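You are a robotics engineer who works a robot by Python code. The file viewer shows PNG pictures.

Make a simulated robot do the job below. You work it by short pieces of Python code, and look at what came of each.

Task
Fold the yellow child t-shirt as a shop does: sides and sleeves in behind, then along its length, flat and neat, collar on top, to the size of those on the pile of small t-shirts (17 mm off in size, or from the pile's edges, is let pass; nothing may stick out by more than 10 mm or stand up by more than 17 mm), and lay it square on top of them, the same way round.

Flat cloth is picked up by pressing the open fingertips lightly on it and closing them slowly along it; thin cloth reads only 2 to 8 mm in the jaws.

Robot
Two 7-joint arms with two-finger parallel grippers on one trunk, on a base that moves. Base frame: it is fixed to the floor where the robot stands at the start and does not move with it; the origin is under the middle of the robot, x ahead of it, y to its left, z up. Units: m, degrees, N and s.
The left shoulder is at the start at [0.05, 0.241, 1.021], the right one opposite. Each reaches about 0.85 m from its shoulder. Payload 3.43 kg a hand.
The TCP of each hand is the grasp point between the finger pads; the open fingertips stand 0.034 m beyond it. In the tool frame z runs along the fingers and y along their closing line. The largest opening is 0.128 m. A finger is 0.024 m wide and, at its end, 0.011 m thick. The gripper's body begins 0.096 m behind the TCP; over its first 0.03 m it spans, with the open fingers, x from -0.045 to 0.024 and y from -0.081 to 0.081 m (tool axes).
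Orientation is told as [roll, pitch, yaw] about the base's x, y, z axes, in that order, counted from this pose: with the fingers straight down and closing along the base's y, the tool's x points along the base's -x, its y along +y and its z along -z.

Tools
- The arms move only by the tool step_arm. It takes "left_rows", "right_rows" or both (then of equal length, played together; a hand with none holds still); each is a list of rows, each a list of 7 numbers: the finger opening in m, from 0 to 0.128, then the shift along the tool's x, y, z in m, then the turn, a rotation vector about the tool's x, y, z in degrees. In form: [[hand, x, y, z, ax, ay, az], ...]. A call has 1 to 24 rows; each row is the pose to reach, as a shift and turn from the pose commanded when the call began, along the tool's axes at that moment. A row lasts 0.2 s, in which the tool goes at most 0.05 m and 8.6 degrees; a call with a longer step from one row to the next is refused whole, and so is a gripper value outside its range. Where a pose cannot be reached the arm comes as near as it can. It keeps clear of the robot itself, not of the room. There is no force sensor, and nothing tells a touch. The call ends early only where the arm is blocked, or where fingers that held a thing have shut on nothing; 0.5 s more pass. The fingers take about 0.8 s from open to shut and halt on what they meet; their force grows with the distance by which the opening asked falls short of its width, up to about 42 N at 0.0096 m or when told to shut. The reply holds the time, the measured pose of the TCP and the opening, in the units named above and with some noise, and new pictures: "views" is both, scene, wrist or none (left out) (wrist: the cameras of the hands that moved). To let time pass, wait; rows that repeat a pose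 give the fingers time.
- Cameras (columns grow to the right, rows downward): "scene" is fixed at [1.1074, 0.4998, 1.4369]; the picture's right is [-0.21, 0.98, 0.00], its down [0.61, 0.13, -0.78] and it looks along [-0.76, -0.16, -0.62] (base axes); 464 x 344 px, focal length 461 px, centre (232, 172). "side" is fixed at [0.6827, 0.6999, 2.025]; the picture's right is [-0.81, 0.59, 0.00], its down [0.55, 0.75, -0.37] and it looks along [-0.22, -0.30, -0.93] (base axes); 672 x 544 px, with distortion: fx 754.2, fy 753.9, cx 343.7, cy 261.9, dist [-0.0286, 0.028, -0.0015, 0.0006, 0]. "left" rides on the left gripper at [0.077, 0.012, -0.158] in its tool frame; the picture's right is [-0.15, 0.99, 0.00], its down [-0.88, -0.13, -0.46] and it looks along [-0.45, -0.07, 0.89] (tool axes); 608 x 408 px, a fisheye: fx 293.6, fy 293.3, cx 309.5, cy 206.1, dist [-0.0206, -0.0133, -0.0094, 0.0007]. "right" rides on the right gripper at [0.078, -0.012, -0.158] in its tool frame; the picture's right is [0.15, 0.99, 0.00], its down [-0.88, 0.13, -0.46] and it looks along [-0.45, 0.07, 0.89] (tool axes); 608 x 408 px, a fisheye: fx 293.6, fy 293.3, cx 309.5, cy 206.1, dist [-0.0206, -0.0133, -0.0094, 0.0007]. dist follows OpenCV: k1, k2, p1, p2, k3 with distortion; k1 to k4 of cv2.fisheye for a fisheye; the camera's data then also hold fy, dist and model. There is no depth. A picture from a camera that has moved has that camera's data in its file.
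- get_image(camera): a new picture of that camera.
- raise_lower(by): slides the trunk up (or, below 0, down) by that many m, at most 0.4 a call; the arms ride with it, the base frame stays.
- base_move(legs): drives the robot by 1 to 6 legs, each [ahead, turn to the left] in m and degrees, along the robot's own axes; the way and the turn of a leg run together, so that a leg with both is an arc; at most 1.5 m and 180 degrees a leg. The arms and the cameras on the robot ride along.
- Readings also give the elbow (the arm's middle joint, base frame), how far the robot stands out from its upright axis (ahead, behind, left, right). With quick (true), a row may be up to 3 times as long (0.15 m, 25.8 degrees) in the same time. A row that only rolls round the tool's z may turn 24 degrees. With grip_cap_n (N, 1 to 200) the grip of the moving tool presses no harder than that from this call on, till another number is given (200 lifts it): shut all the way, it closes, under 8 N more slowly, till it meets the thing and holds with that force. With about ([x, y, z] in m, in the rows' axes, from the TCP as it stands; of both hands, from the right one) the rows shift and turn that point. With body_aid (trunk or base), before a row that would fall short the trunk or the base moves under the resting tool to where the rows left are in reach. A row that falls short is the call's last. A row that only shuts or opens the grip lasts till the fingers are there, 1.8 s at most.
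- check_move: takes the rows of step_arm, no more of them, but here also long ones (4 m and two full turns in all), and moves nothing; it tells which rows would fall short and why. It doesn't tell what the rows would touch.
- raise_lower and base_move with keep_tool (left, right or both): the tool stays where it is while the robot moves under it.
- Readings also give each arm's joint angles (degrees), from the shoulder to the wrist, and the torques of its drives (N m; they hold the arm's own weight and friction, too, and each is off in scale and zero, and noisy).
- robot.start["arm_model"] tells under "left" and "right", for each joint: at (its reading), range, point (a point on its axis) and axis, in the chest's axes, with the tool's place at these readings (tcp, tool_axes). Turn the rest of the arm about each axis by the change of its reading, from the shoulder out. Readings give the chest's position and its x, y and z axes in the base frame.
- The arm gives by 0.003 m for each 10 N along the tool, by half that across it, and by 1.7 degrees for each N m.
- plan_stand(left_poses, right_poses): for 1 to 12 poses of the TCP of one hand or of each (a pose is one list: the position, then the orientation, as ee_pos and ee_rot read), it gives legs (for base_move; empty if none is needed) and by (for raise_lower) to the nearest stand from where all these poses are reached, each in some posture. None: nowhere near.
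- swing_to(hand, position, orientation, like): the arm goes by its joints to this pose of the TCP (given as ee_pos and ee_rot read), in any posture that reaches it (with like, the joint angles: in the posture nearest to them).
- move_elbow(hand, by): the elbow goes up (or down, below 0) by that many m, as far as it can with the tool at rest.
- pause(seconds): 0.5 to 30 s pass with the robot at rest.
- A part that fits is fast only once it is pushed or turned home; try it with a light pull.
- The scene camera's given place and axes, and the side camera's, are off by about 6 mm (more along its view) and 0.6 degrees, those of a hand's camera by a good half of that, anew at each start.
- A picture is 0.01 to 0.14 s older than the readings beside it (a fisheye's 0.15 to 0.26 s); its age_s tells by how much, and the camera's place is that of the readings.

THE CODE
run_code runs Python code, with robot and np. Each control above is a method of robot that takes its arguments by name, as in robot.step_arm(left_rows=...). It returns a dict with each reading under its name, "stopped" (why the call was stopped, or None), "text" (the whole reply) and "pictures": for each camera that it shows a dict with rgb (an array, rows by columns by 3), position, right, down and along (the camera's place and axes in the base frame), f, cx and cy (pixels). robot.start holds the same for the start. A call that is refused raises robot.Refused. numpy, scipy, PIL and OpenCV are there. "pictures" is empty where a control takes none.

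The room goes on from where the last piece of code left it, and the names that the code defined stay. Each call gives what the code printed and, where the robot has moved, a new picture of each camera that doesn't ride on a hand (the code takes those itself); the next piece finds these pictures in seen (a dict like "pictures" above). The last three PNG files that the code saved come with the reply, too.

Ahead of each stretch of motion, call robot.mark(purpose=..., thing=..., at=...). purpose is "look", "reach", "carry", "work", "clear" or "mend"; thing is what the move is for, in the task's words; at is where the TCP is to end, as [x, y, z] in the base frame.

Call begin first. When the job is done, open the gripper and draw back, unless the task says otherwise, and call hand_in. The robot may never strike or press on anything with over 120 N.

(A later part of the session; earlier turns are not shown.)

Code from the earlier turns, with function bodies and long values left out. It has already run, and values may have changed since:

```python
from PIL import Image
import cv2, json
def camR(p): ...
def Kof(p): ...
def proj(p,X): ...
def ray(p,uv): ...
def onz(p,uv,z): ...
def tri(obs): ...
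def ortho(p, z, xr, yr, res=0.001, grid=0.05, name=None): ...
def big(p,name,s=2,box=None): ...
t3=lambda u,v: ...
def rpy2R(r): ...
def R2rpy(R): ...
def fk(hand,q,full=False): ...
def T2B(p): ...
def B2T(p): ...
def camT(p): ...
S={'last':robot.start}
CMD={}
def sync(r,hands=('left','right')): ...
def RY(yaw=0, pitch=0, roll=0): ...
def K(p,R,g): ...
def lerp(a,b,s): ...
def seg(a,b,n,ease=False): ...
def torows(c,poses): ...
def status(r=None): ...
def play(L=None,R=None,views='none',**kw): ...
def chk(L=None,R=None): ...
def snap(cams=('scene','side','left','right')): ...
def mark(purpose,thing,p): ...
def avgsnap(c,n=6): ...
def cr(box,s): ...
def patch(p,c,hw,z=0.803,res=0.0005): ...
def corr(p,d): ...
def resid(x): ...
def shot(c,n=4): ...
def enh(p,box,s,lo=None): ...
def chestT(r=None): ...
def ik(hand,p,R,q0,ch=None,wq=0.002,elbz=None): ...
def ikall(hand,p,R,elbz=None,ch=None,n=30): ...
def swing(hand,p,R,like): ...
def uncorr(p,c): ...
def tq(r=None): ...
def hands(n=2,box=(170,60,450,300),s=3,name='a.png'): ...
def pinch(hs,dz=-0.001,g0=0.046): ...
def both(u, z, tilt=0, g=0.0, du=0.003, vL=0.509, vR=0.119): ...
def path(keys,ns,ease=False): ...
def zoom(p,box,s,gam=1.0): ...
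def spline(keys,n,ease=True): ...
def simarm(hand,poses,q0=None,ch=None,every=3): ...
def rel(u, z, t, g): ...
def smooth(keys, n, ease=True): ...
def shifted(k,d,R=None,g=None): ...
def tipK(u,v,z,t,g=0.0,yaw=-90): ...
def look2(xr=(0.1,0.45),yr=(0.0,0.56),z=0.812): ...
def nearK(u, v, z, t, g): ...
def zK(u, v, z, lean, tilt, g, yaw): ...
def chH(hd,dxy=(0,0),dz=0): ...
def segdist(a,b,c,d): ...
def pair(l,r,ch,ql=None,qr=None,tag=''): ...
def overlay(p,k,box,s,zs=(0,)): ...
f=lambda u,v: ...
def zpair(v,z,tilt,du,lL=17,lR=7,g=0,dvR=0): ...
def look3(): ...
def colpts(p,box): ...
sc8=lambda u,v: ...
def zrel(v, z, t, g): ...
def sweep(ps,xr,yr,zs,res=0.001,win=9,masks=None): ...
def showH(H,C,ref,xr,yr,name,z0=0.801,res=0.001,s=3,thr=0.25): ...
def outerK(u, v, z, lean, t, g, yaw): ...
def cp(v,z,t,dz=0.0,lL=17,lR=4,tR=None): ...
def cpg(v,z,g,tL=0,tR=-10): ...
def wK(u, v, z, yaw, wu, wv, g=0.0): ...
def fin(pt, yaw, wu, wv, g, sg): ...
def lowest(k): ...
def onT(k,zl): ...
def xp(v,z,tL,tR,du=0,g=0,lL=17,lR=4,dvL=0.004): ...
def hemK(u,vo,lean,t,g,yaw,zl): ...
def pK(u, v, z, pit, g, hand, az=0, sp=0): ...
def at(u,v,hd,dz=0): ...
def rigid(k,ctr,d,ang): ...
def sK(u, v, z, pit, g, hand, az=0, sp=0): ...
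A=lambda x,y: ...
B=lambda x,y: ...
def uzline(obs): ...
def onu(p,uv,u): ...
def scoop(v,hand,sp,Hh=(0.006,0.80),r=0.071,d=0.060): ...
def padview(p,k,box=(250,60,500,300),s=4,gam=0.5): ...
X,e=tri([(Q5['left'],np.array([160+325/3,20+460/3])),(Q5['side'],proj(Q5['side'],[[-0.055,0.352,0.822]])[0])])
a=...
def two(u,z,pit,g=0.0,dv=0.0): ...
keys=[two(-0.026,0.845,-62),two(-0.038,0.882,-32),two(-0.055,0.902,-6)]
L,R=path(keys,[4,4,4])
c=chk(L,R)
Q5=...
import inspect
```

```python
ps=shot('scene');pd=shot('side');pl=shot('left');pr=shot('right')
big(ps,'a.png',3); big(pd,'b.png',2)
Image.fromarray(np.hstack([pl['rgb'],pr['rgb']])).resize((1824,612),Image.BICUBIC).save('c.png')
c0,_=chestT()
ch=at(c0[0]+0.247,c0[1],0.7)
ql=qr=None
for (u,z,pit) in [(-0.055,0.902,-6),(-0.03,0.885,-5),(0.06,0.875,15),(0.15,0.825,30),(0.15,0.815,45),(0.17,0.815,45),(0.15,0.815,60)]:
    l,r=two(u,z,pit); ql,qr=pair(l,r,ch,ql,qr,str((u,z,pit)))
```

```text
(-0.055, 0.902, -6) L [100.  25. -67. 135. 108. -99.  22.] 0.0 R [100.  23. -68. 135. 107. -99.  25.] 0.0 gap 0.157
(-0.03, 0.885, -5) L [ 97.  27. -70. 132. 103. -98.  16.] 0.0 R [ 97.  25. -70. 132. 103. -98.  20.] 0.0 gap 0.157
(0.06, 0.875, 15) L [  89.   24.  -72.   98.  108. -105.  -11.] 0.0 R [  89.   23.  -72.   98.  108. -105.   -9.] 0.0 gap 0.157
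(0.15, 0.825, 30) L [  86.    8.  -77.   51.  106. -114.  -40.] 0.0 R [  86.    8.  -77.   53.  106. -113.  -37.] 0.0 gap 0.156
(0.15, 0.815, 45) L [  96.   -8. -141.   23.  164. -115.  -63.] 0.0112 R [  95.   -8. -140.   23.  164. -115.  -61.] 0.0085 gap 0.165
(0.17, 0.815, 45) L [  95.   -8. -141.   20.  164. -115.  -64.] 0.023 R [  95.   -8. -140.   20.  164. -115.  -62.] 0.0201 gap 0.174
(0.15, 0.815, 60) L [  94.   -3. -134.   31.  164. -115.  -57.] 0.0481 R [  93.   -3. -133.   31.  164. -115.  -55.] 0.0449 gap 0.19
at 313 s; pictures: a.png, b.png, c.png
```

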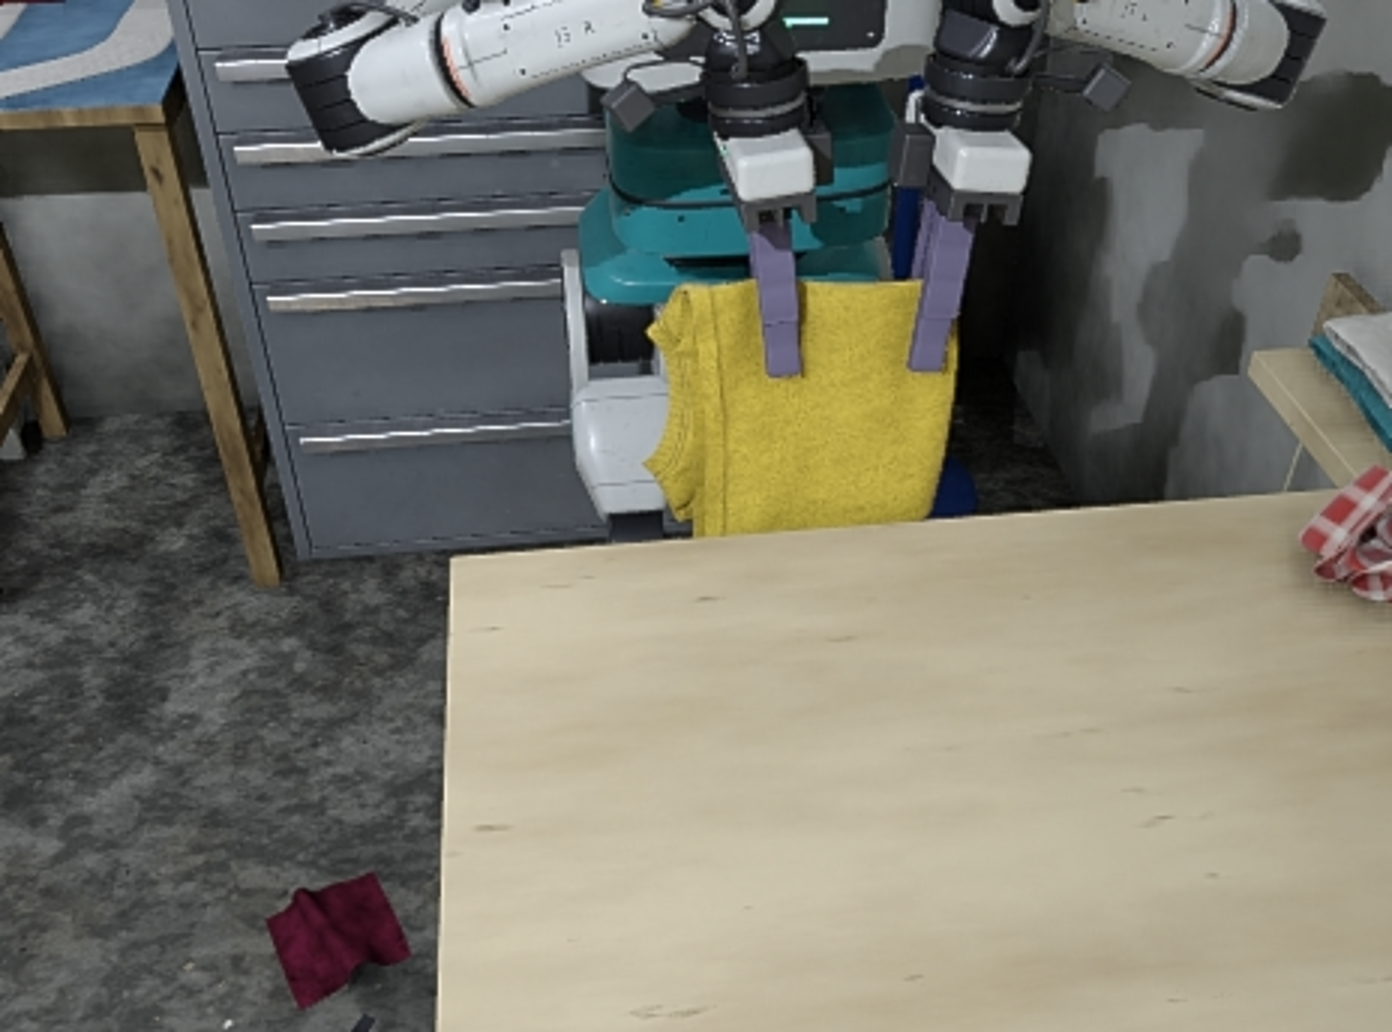

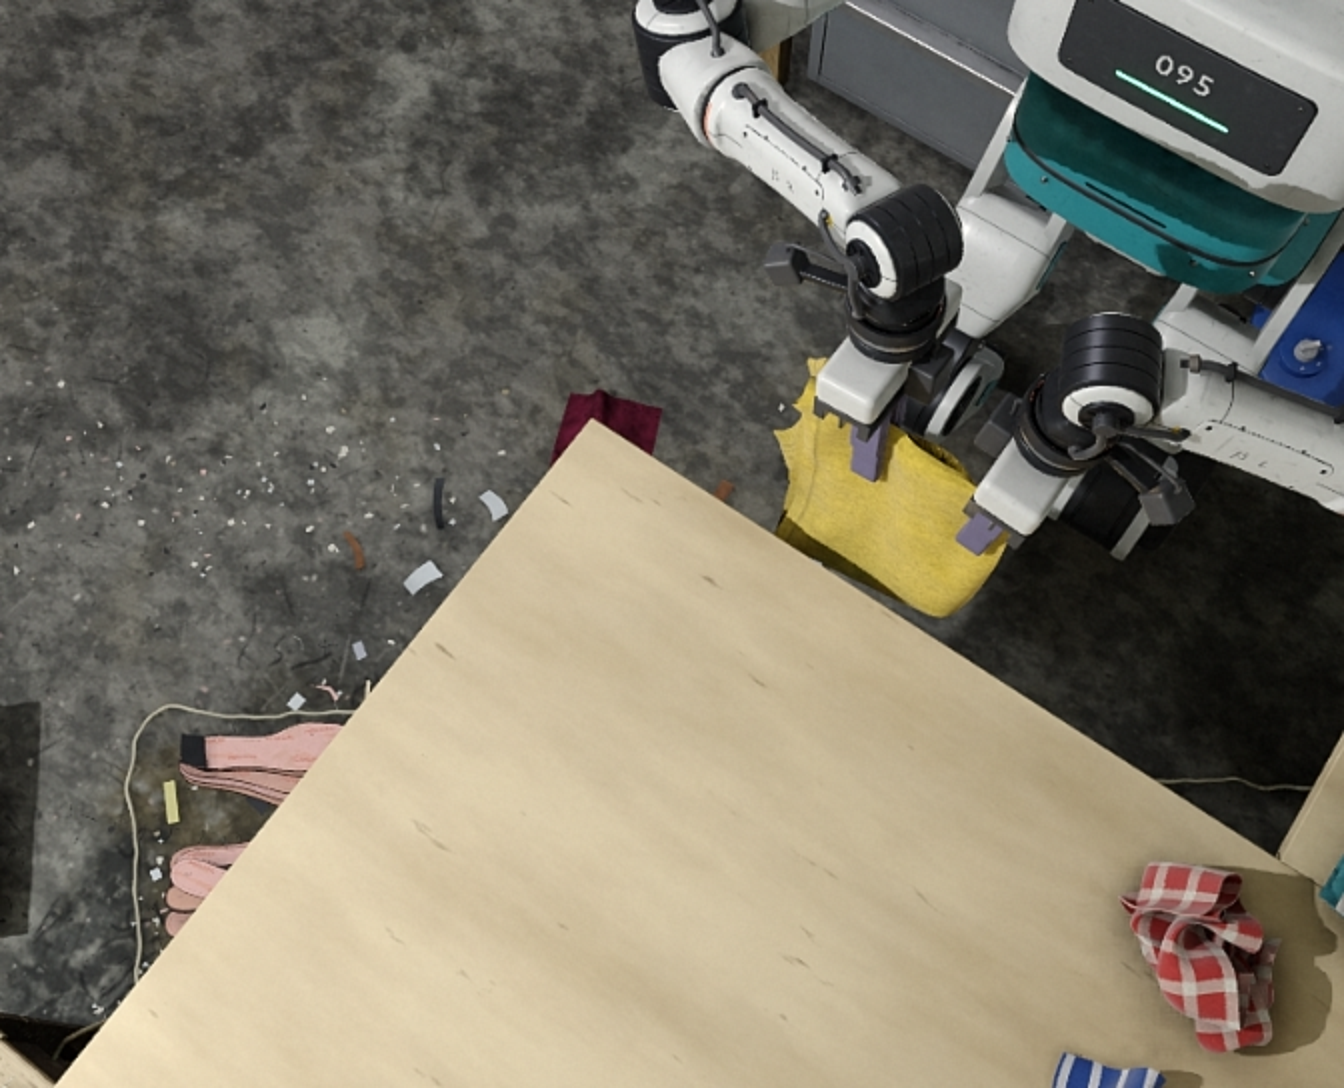

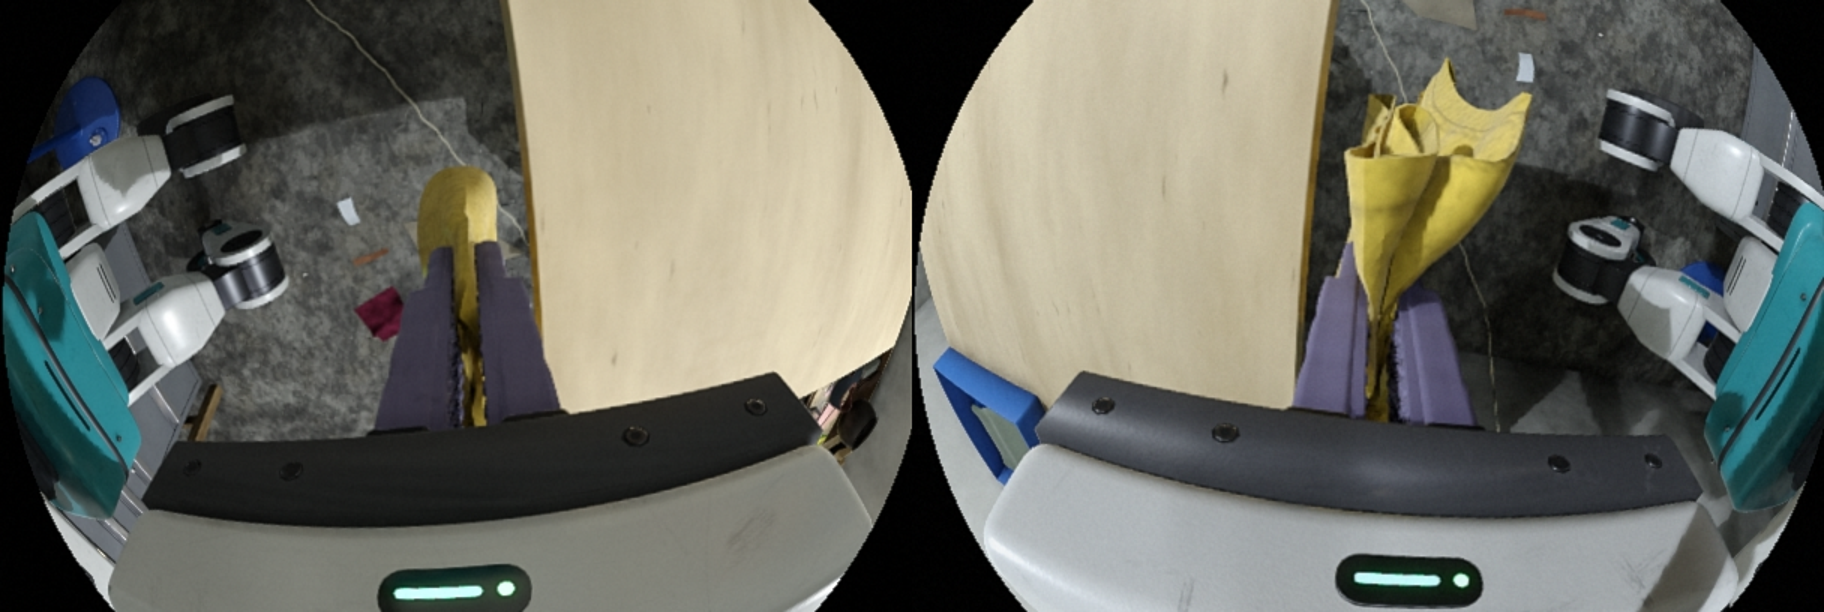

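```python
mark('work','yellow t-shirt: turn it over, collar side up',[0.13,0.29,0.85])
r=robot.base_move(legs=[[0.247,0]],keep_tool='both'); print(r['text'][:300]); S['last']=r; status(r)
pl=shot('left');pr=shot('right')
Image.fromarray(np.hstack([pl['rgb'],pr['rgb']])).resize((1824,612),Image.BICUBIC).save('c.png')
```

```text
t: 319.0
left_ee_pos: [0.2427, 0.4799, 0.934]
left_ee_rot: [5.9, -5.9, -72.0]
left_gripper_width: 0.0079
left_joint angles: [95.3, 23.5, -64.0, 135.4, 106.1, -102.7, 23.7]
left_joint torques: [9.7, 1.32, 4.65, -1.29, -0.11, 0.3, 0.05]
left_elbow: [0.231, 0.782, 1.079]
right_ee_pos: [0.274, 0.3768, 0
left T [-0.0534  0.3453  0.934 ] err [ 4.1 -0.3 -1.6] rpy [  5.9  -5.9 -90.7] w 0.0079 q [95.3, 23.5, -64.0, 135.4, 106.1, -102.7, 23.7] elb [0.0323 0.6352 1.079 ]
right T [-0.0568  0.2376  0.9355] err [ 2.7  0.1 -0.1] rpy [-6.  -6.1 90.6] w 0.0086 q [95.9, 21.1, -64.3, 134.7, 105.8, -102.5, 26.0] elb [ 0.0393 -0.0492  1.082 ]
t 319.0 base T [-0.3048  0.2855] 0.1 chest z 1.043 out [0.41, 0.28, 0.42, 0.4] stopped None
at 319 s; pictures: scene, side, c.png
```

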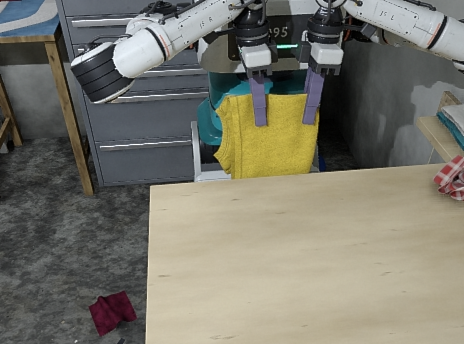

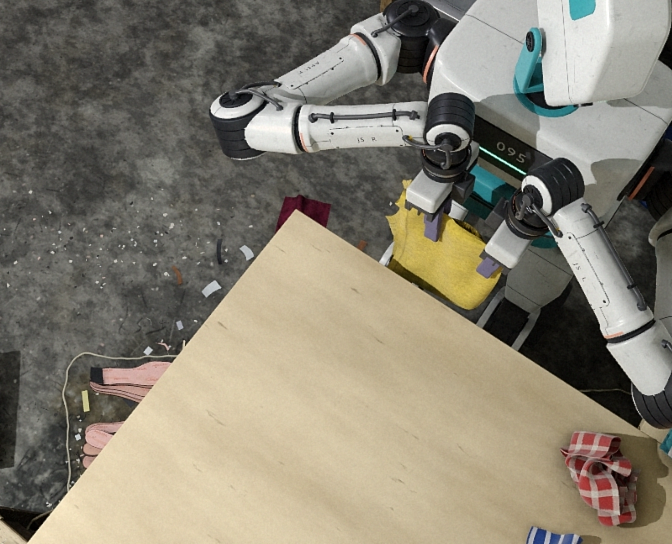

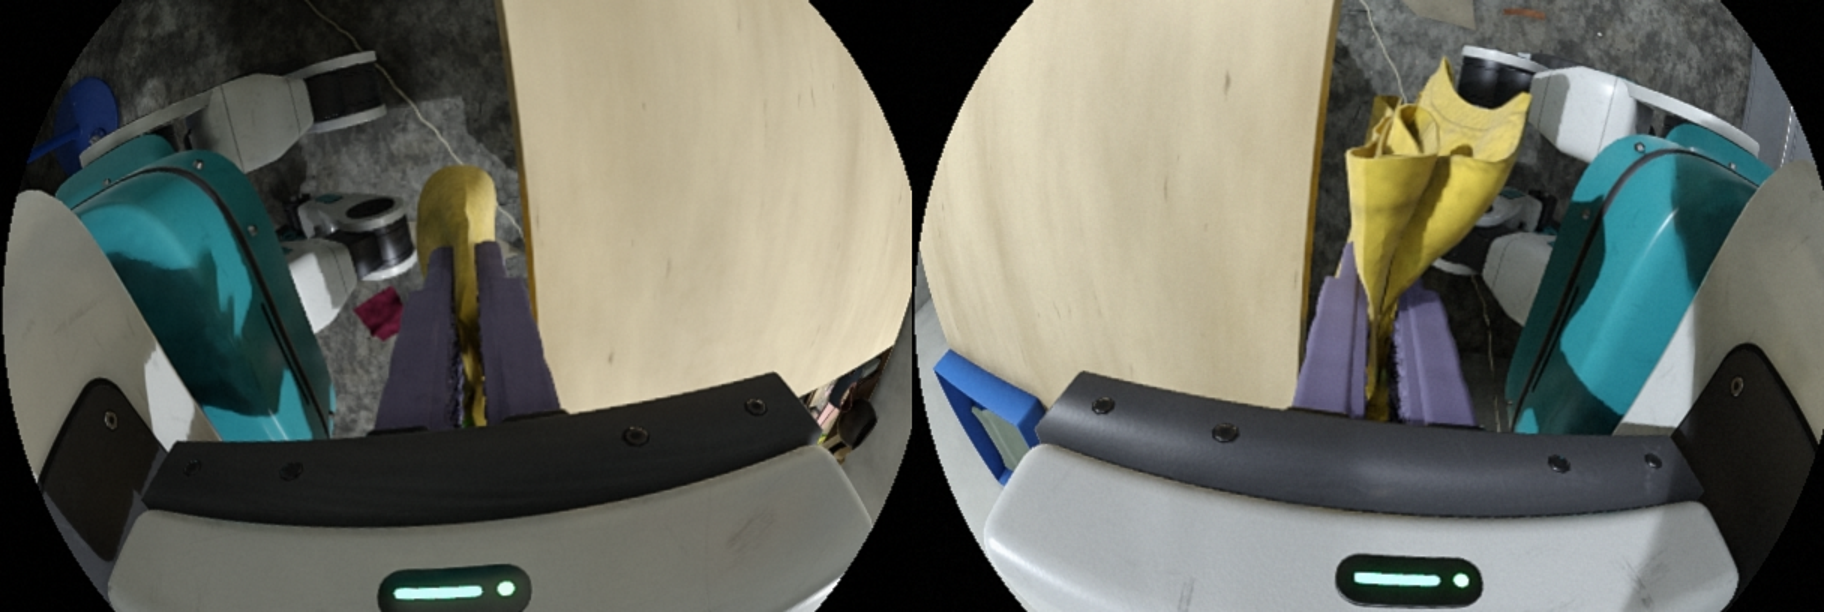

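```python
sync(r); CMD['left']['g']=0.0; CMD['right']['g']=0.0
L,R=path([two(-0.02,0.885,-2),two(0.045,0.862,14),two(0.10,0.836,25),two(0.148,0.821,31)],[4,7,6,6])
print(lowest(L[-1]))
c=chk(L,R)
if 'every row is in reach' in c['text']:
    mark('work','yellow t-shirt: lay it on the table collar side up',(L[-1]['p']+R[-1]['p'])/2)
    r=play(L,R,grip_cap_n=10); status(r)
    ps=shot('scene');pd=shot('side');pl=shot('left');pr=shot('right')
    big(ps,'a.png',4,(130,30,400,260)); big(pd,'b.png',4,(250,150,560,420))
    Image.fromarray(np.hstack([pl['rgb'],pr['rgb']])).resize((1824,612),Image.BICUBIC).save('c.png')
```

```text
0.8142594006075212
every row is in reach
left T [0.1659 0.345  0.8499] err [-0.5 -0.5 -0.1] rpy [-31.   -5.  -86.9] w 0.0079 q [90.0, 9.2, -88.0, 52.2, 115.3, -109.2, -40.6] elb [0.0525 0.5576 1.044 ]
right T [0.1643 0.2381 0.8506] err [-0.1  0.6  0.6] rpy [30.9 -5.1 87.1] w 0.0086 q [88.3, 8.4, -84.0, 52.4, 112.2, -110.3, -38.8] elb [0.0554 0.0203 1.036 ]
t 324.9 base T [-0.3047  0.2854] 0.1 chest z 1.0431 out [0.65, 0.28, 0.34, 0.33] stopped None
at 326 s; pictures: scene, side, a.png, b.png, c.png
```

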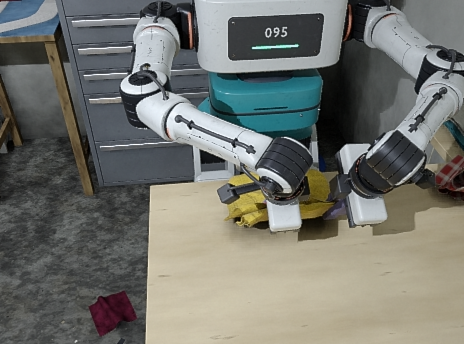

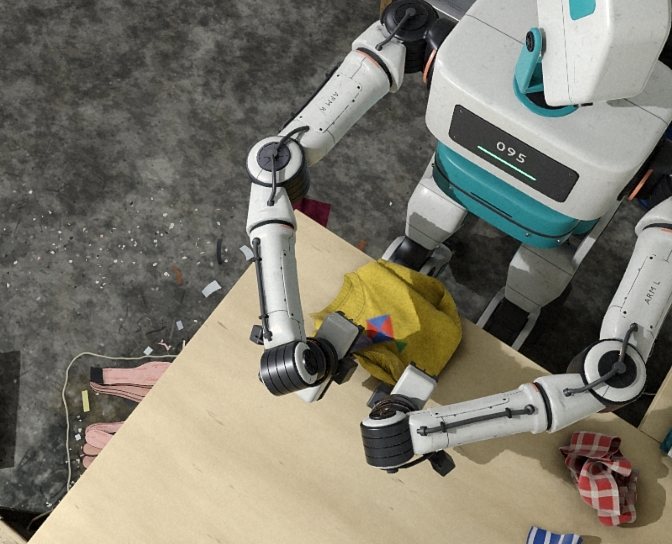

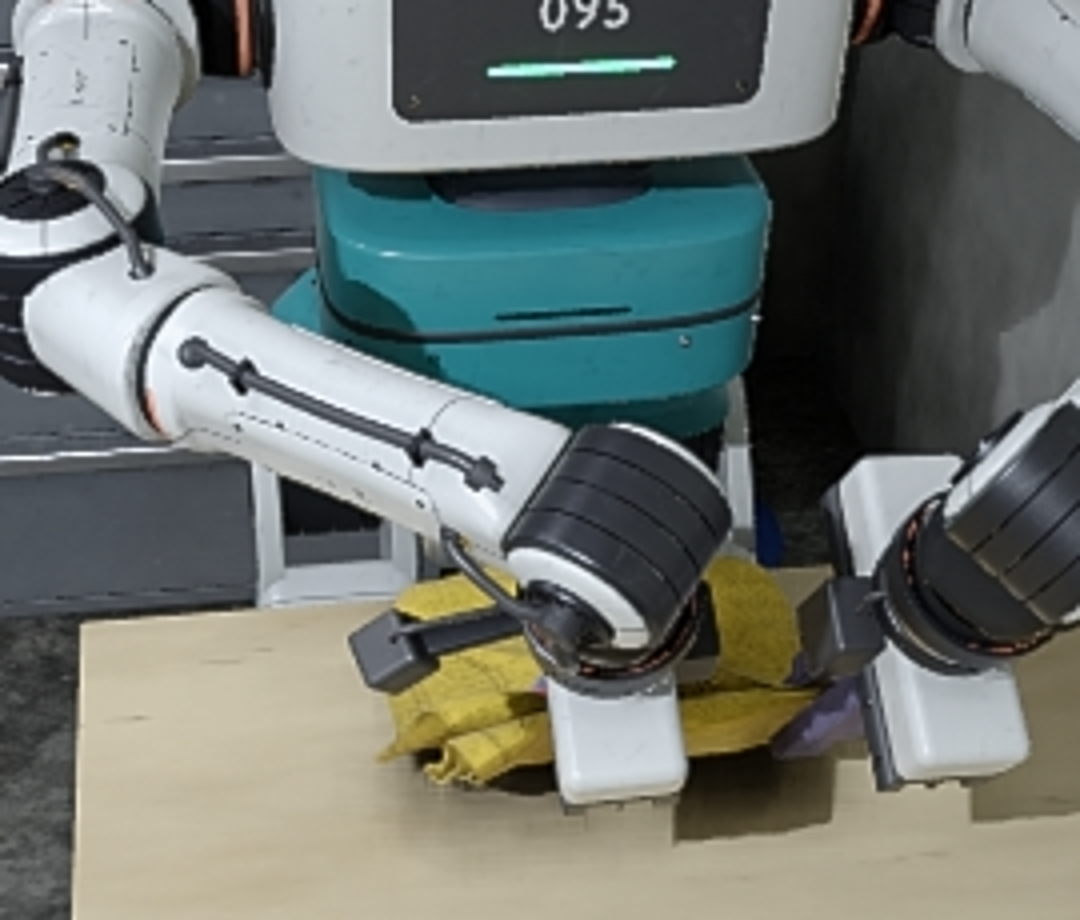

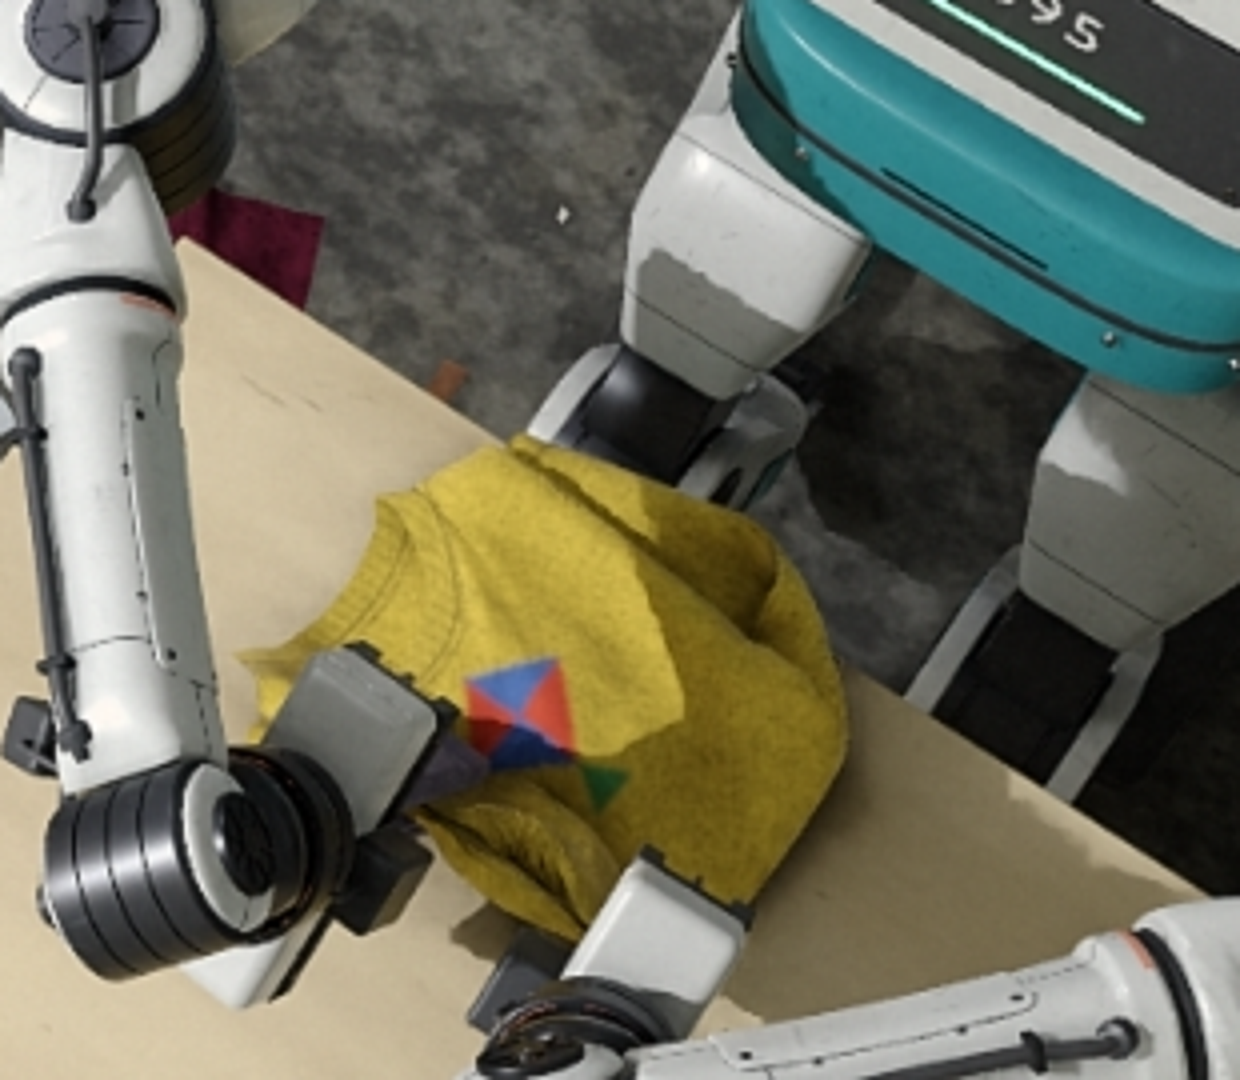

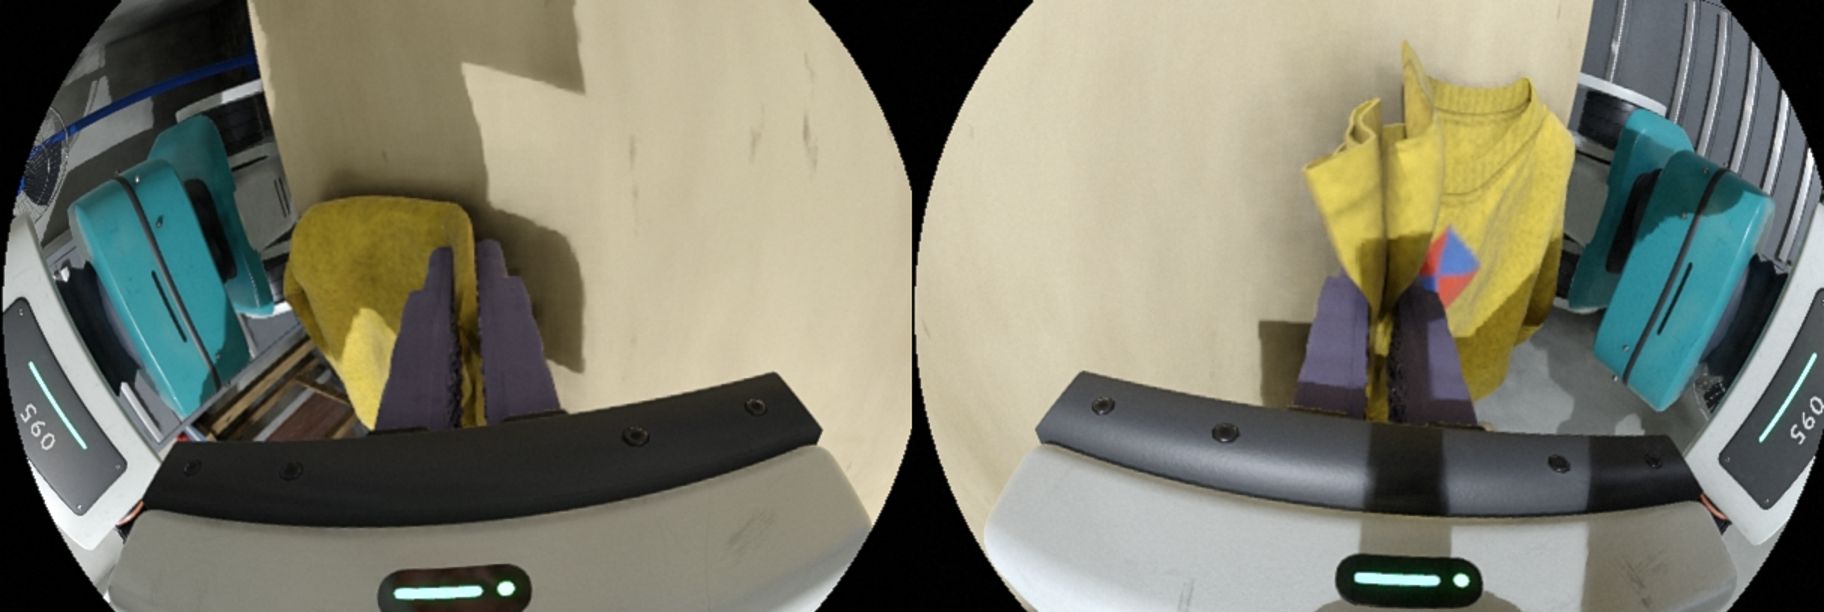

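```python
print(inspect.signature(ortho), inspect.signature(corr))
a=ortho(pd,0.825,(-0.1,0.26),(0.08,0.44),res=0.0004)
b=ortho(pr,0.825,(-0.1,0.26),(0.08,0.44),res=0.0004)
c_=ortho(pl,0.825,(-0.1,0.26),(0.08,0.44),res=0.0004)
g=lambda x:((x/255.)**0.7*255).astype(np.uint8)
Image.fromarray(g(np.hstack([a,b]))).save('a.png'); Image.fromarray(g(c_)).save('b.png')
```

```text
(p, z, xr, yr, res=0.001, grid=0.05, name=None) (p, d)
at 326 s; pictures: a.png, b.png
```

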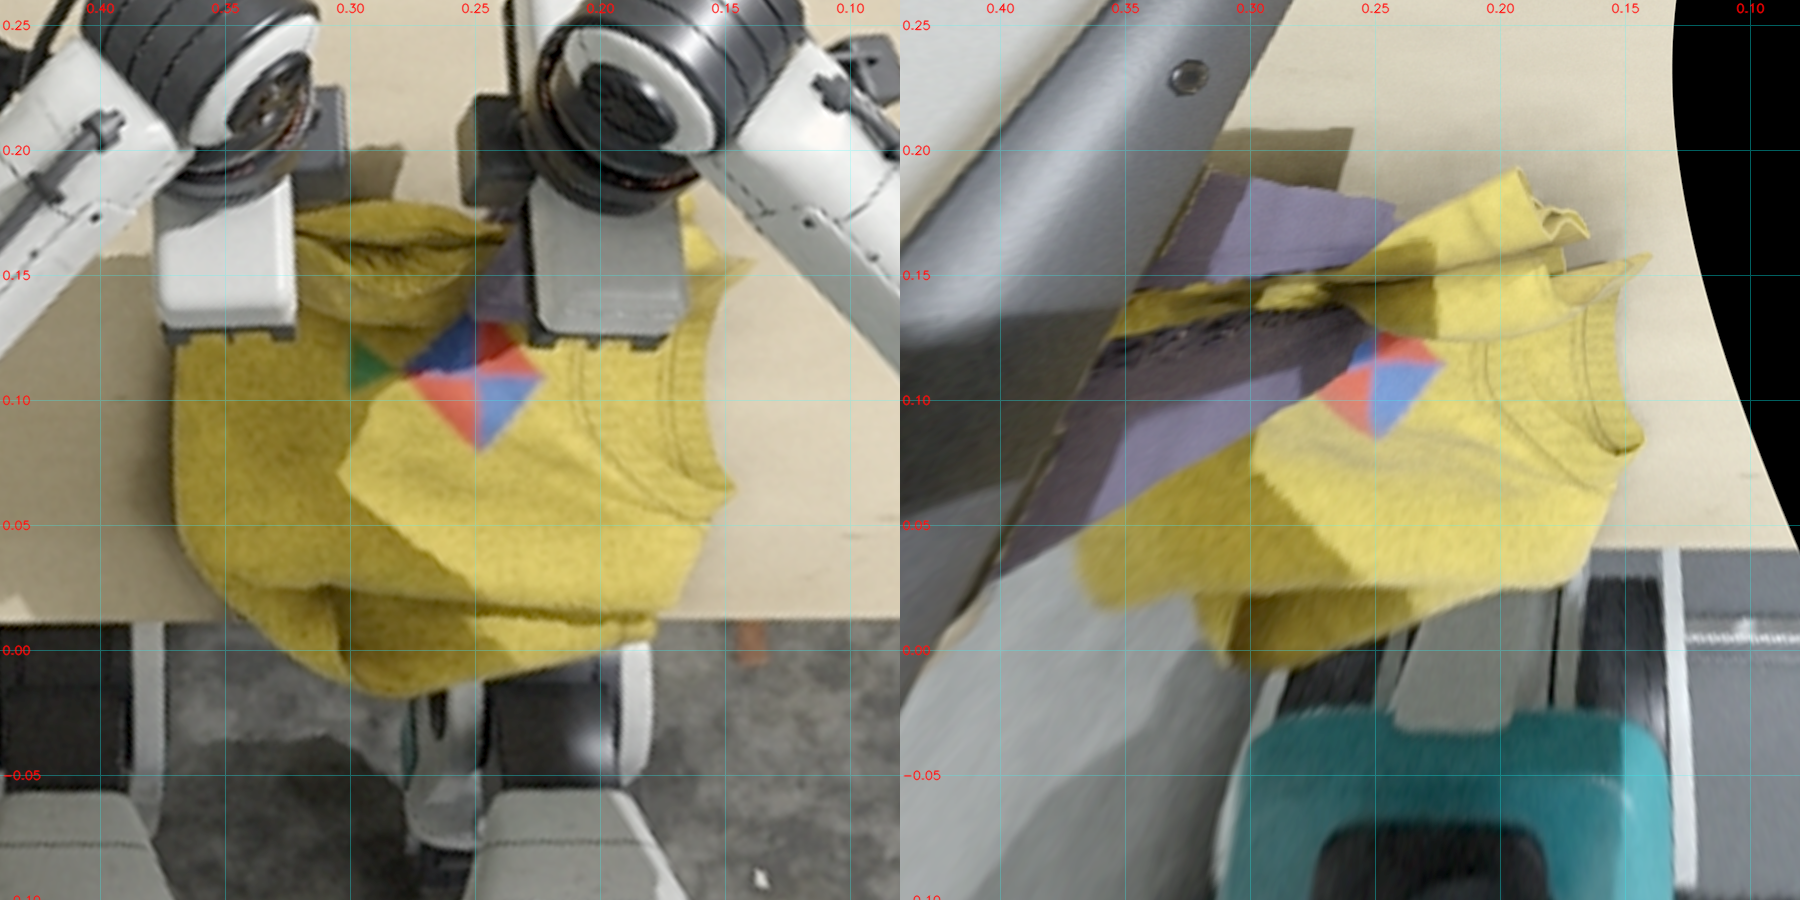

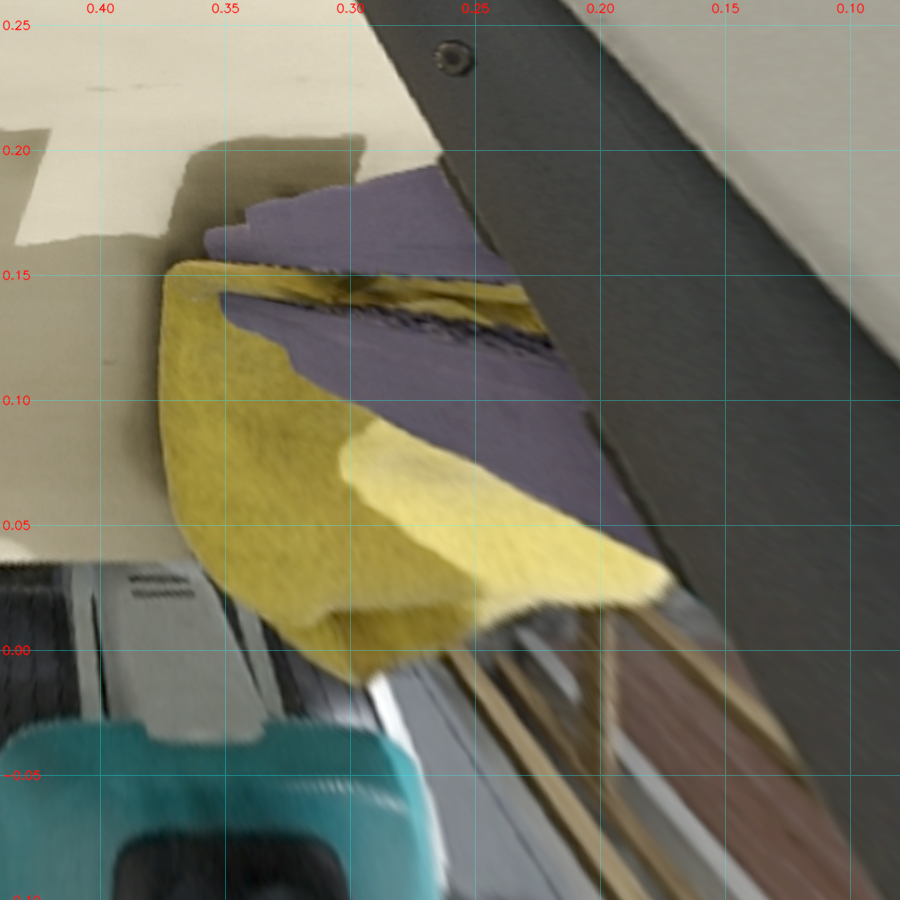

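```python
import datetime,glob,os
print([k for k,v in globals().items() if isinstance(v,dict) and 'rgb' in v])
for f in sorted(glob.glob('*.png'),key=os.path.getmtime): print(f,datetime.datetime.utcfromtimestamp(os.path.getmtime(f)),Image.open(f).size)
print(os.getcwd())
```

```text
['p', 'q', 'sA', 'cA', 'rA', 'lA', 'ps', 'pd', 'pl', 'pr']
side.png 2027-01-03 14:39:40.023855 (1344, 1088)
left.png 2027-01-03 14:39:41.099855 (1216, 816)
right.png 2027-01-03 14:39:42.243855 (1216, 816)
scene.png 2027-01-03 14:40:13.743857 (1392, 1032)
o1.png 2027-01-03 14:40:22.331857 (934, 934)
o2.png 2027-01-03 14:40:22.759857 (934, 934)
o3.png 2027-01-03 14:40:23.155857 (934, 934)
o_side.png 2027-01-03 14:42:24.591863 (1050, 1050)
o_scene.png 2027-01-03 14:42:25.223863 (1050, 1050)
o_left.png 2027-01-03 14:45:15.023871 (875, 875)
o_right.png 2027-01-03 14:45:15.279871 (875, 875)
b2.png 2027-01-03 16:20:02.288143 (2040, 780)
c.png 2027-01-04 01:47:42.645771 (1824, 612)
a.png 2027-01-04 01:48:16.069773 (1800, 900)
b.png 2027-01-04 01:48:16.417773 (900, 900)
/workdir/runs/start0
at 326 s; pictures: none, as the robot has not moved
```

View /workdir/runs/start0/o_side.png

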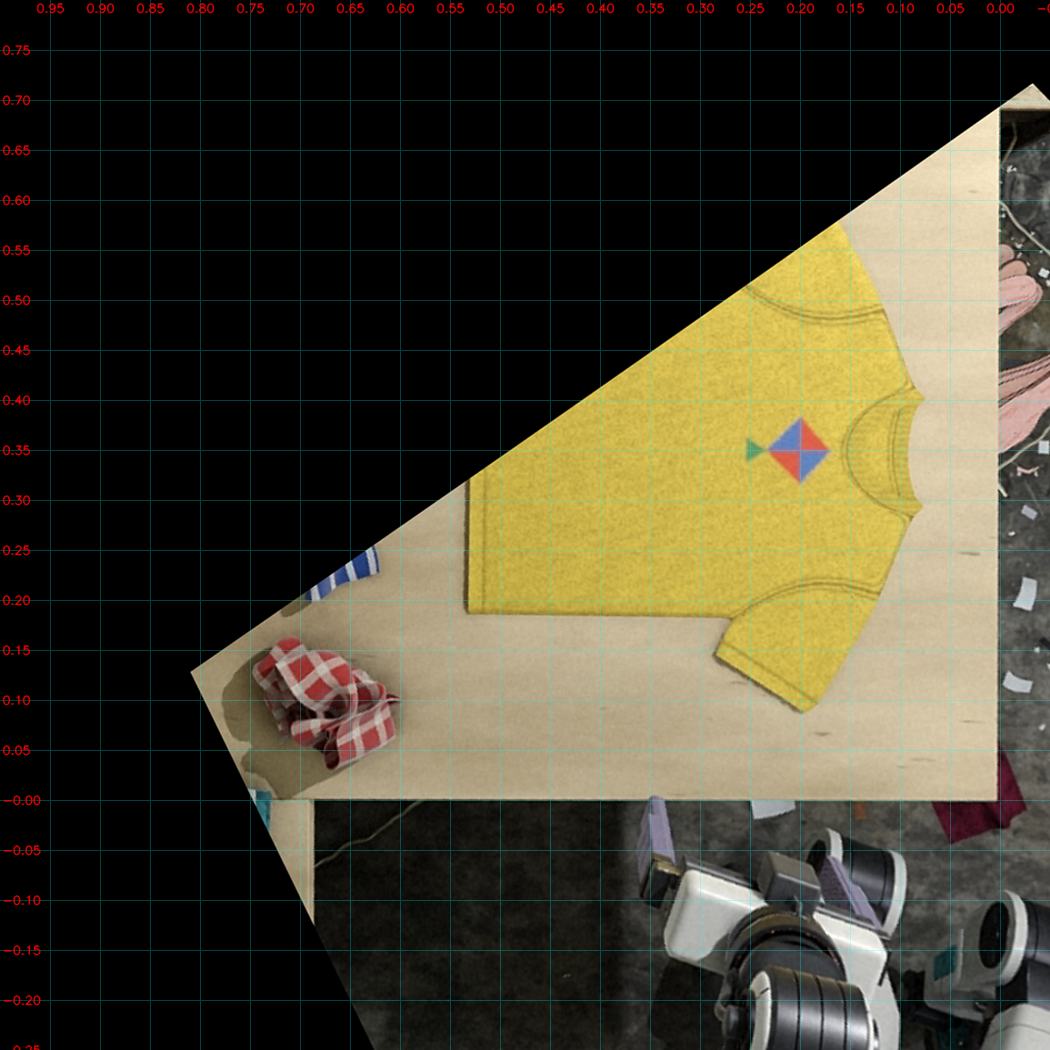

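```python
ims=[]
for n_ in ['p','q','sA','cA','rA','lA']:
    x=globals()[n_]; print(n_,x['rgb'].shape,np.round(x['position'],3))
    ims.append(cv2.resize(x['rgb'],(660,480)))
Image.fromarray(np.vstack([np.hstack(ims[:3]),np.hstack(ims[3:])])).save('a.png')
Image.fromarray(zoom(pd,(330,240,490,380),10,0.7)).save('b.png')
Image.fromarray(zoom(pr,(240,10,470,290),5,0.7)).save('c.png')
```

```text
p (408, 608, 3) [-0.191  0.15   0.835]
q (408, 608, 3) [0.014 0.479 1.219]
sA (544, 672, 3) [0.434 0.413 2.025]
cA (344, 464, 3) [0.772 0.087 1.437]
rA (408, 608, 3) [0.067 0.174 1.219]
lA (408, 608, 3) [-0.088  0.567  1.219]
at 326 s; pictures: a.png, b.png, c.png
```

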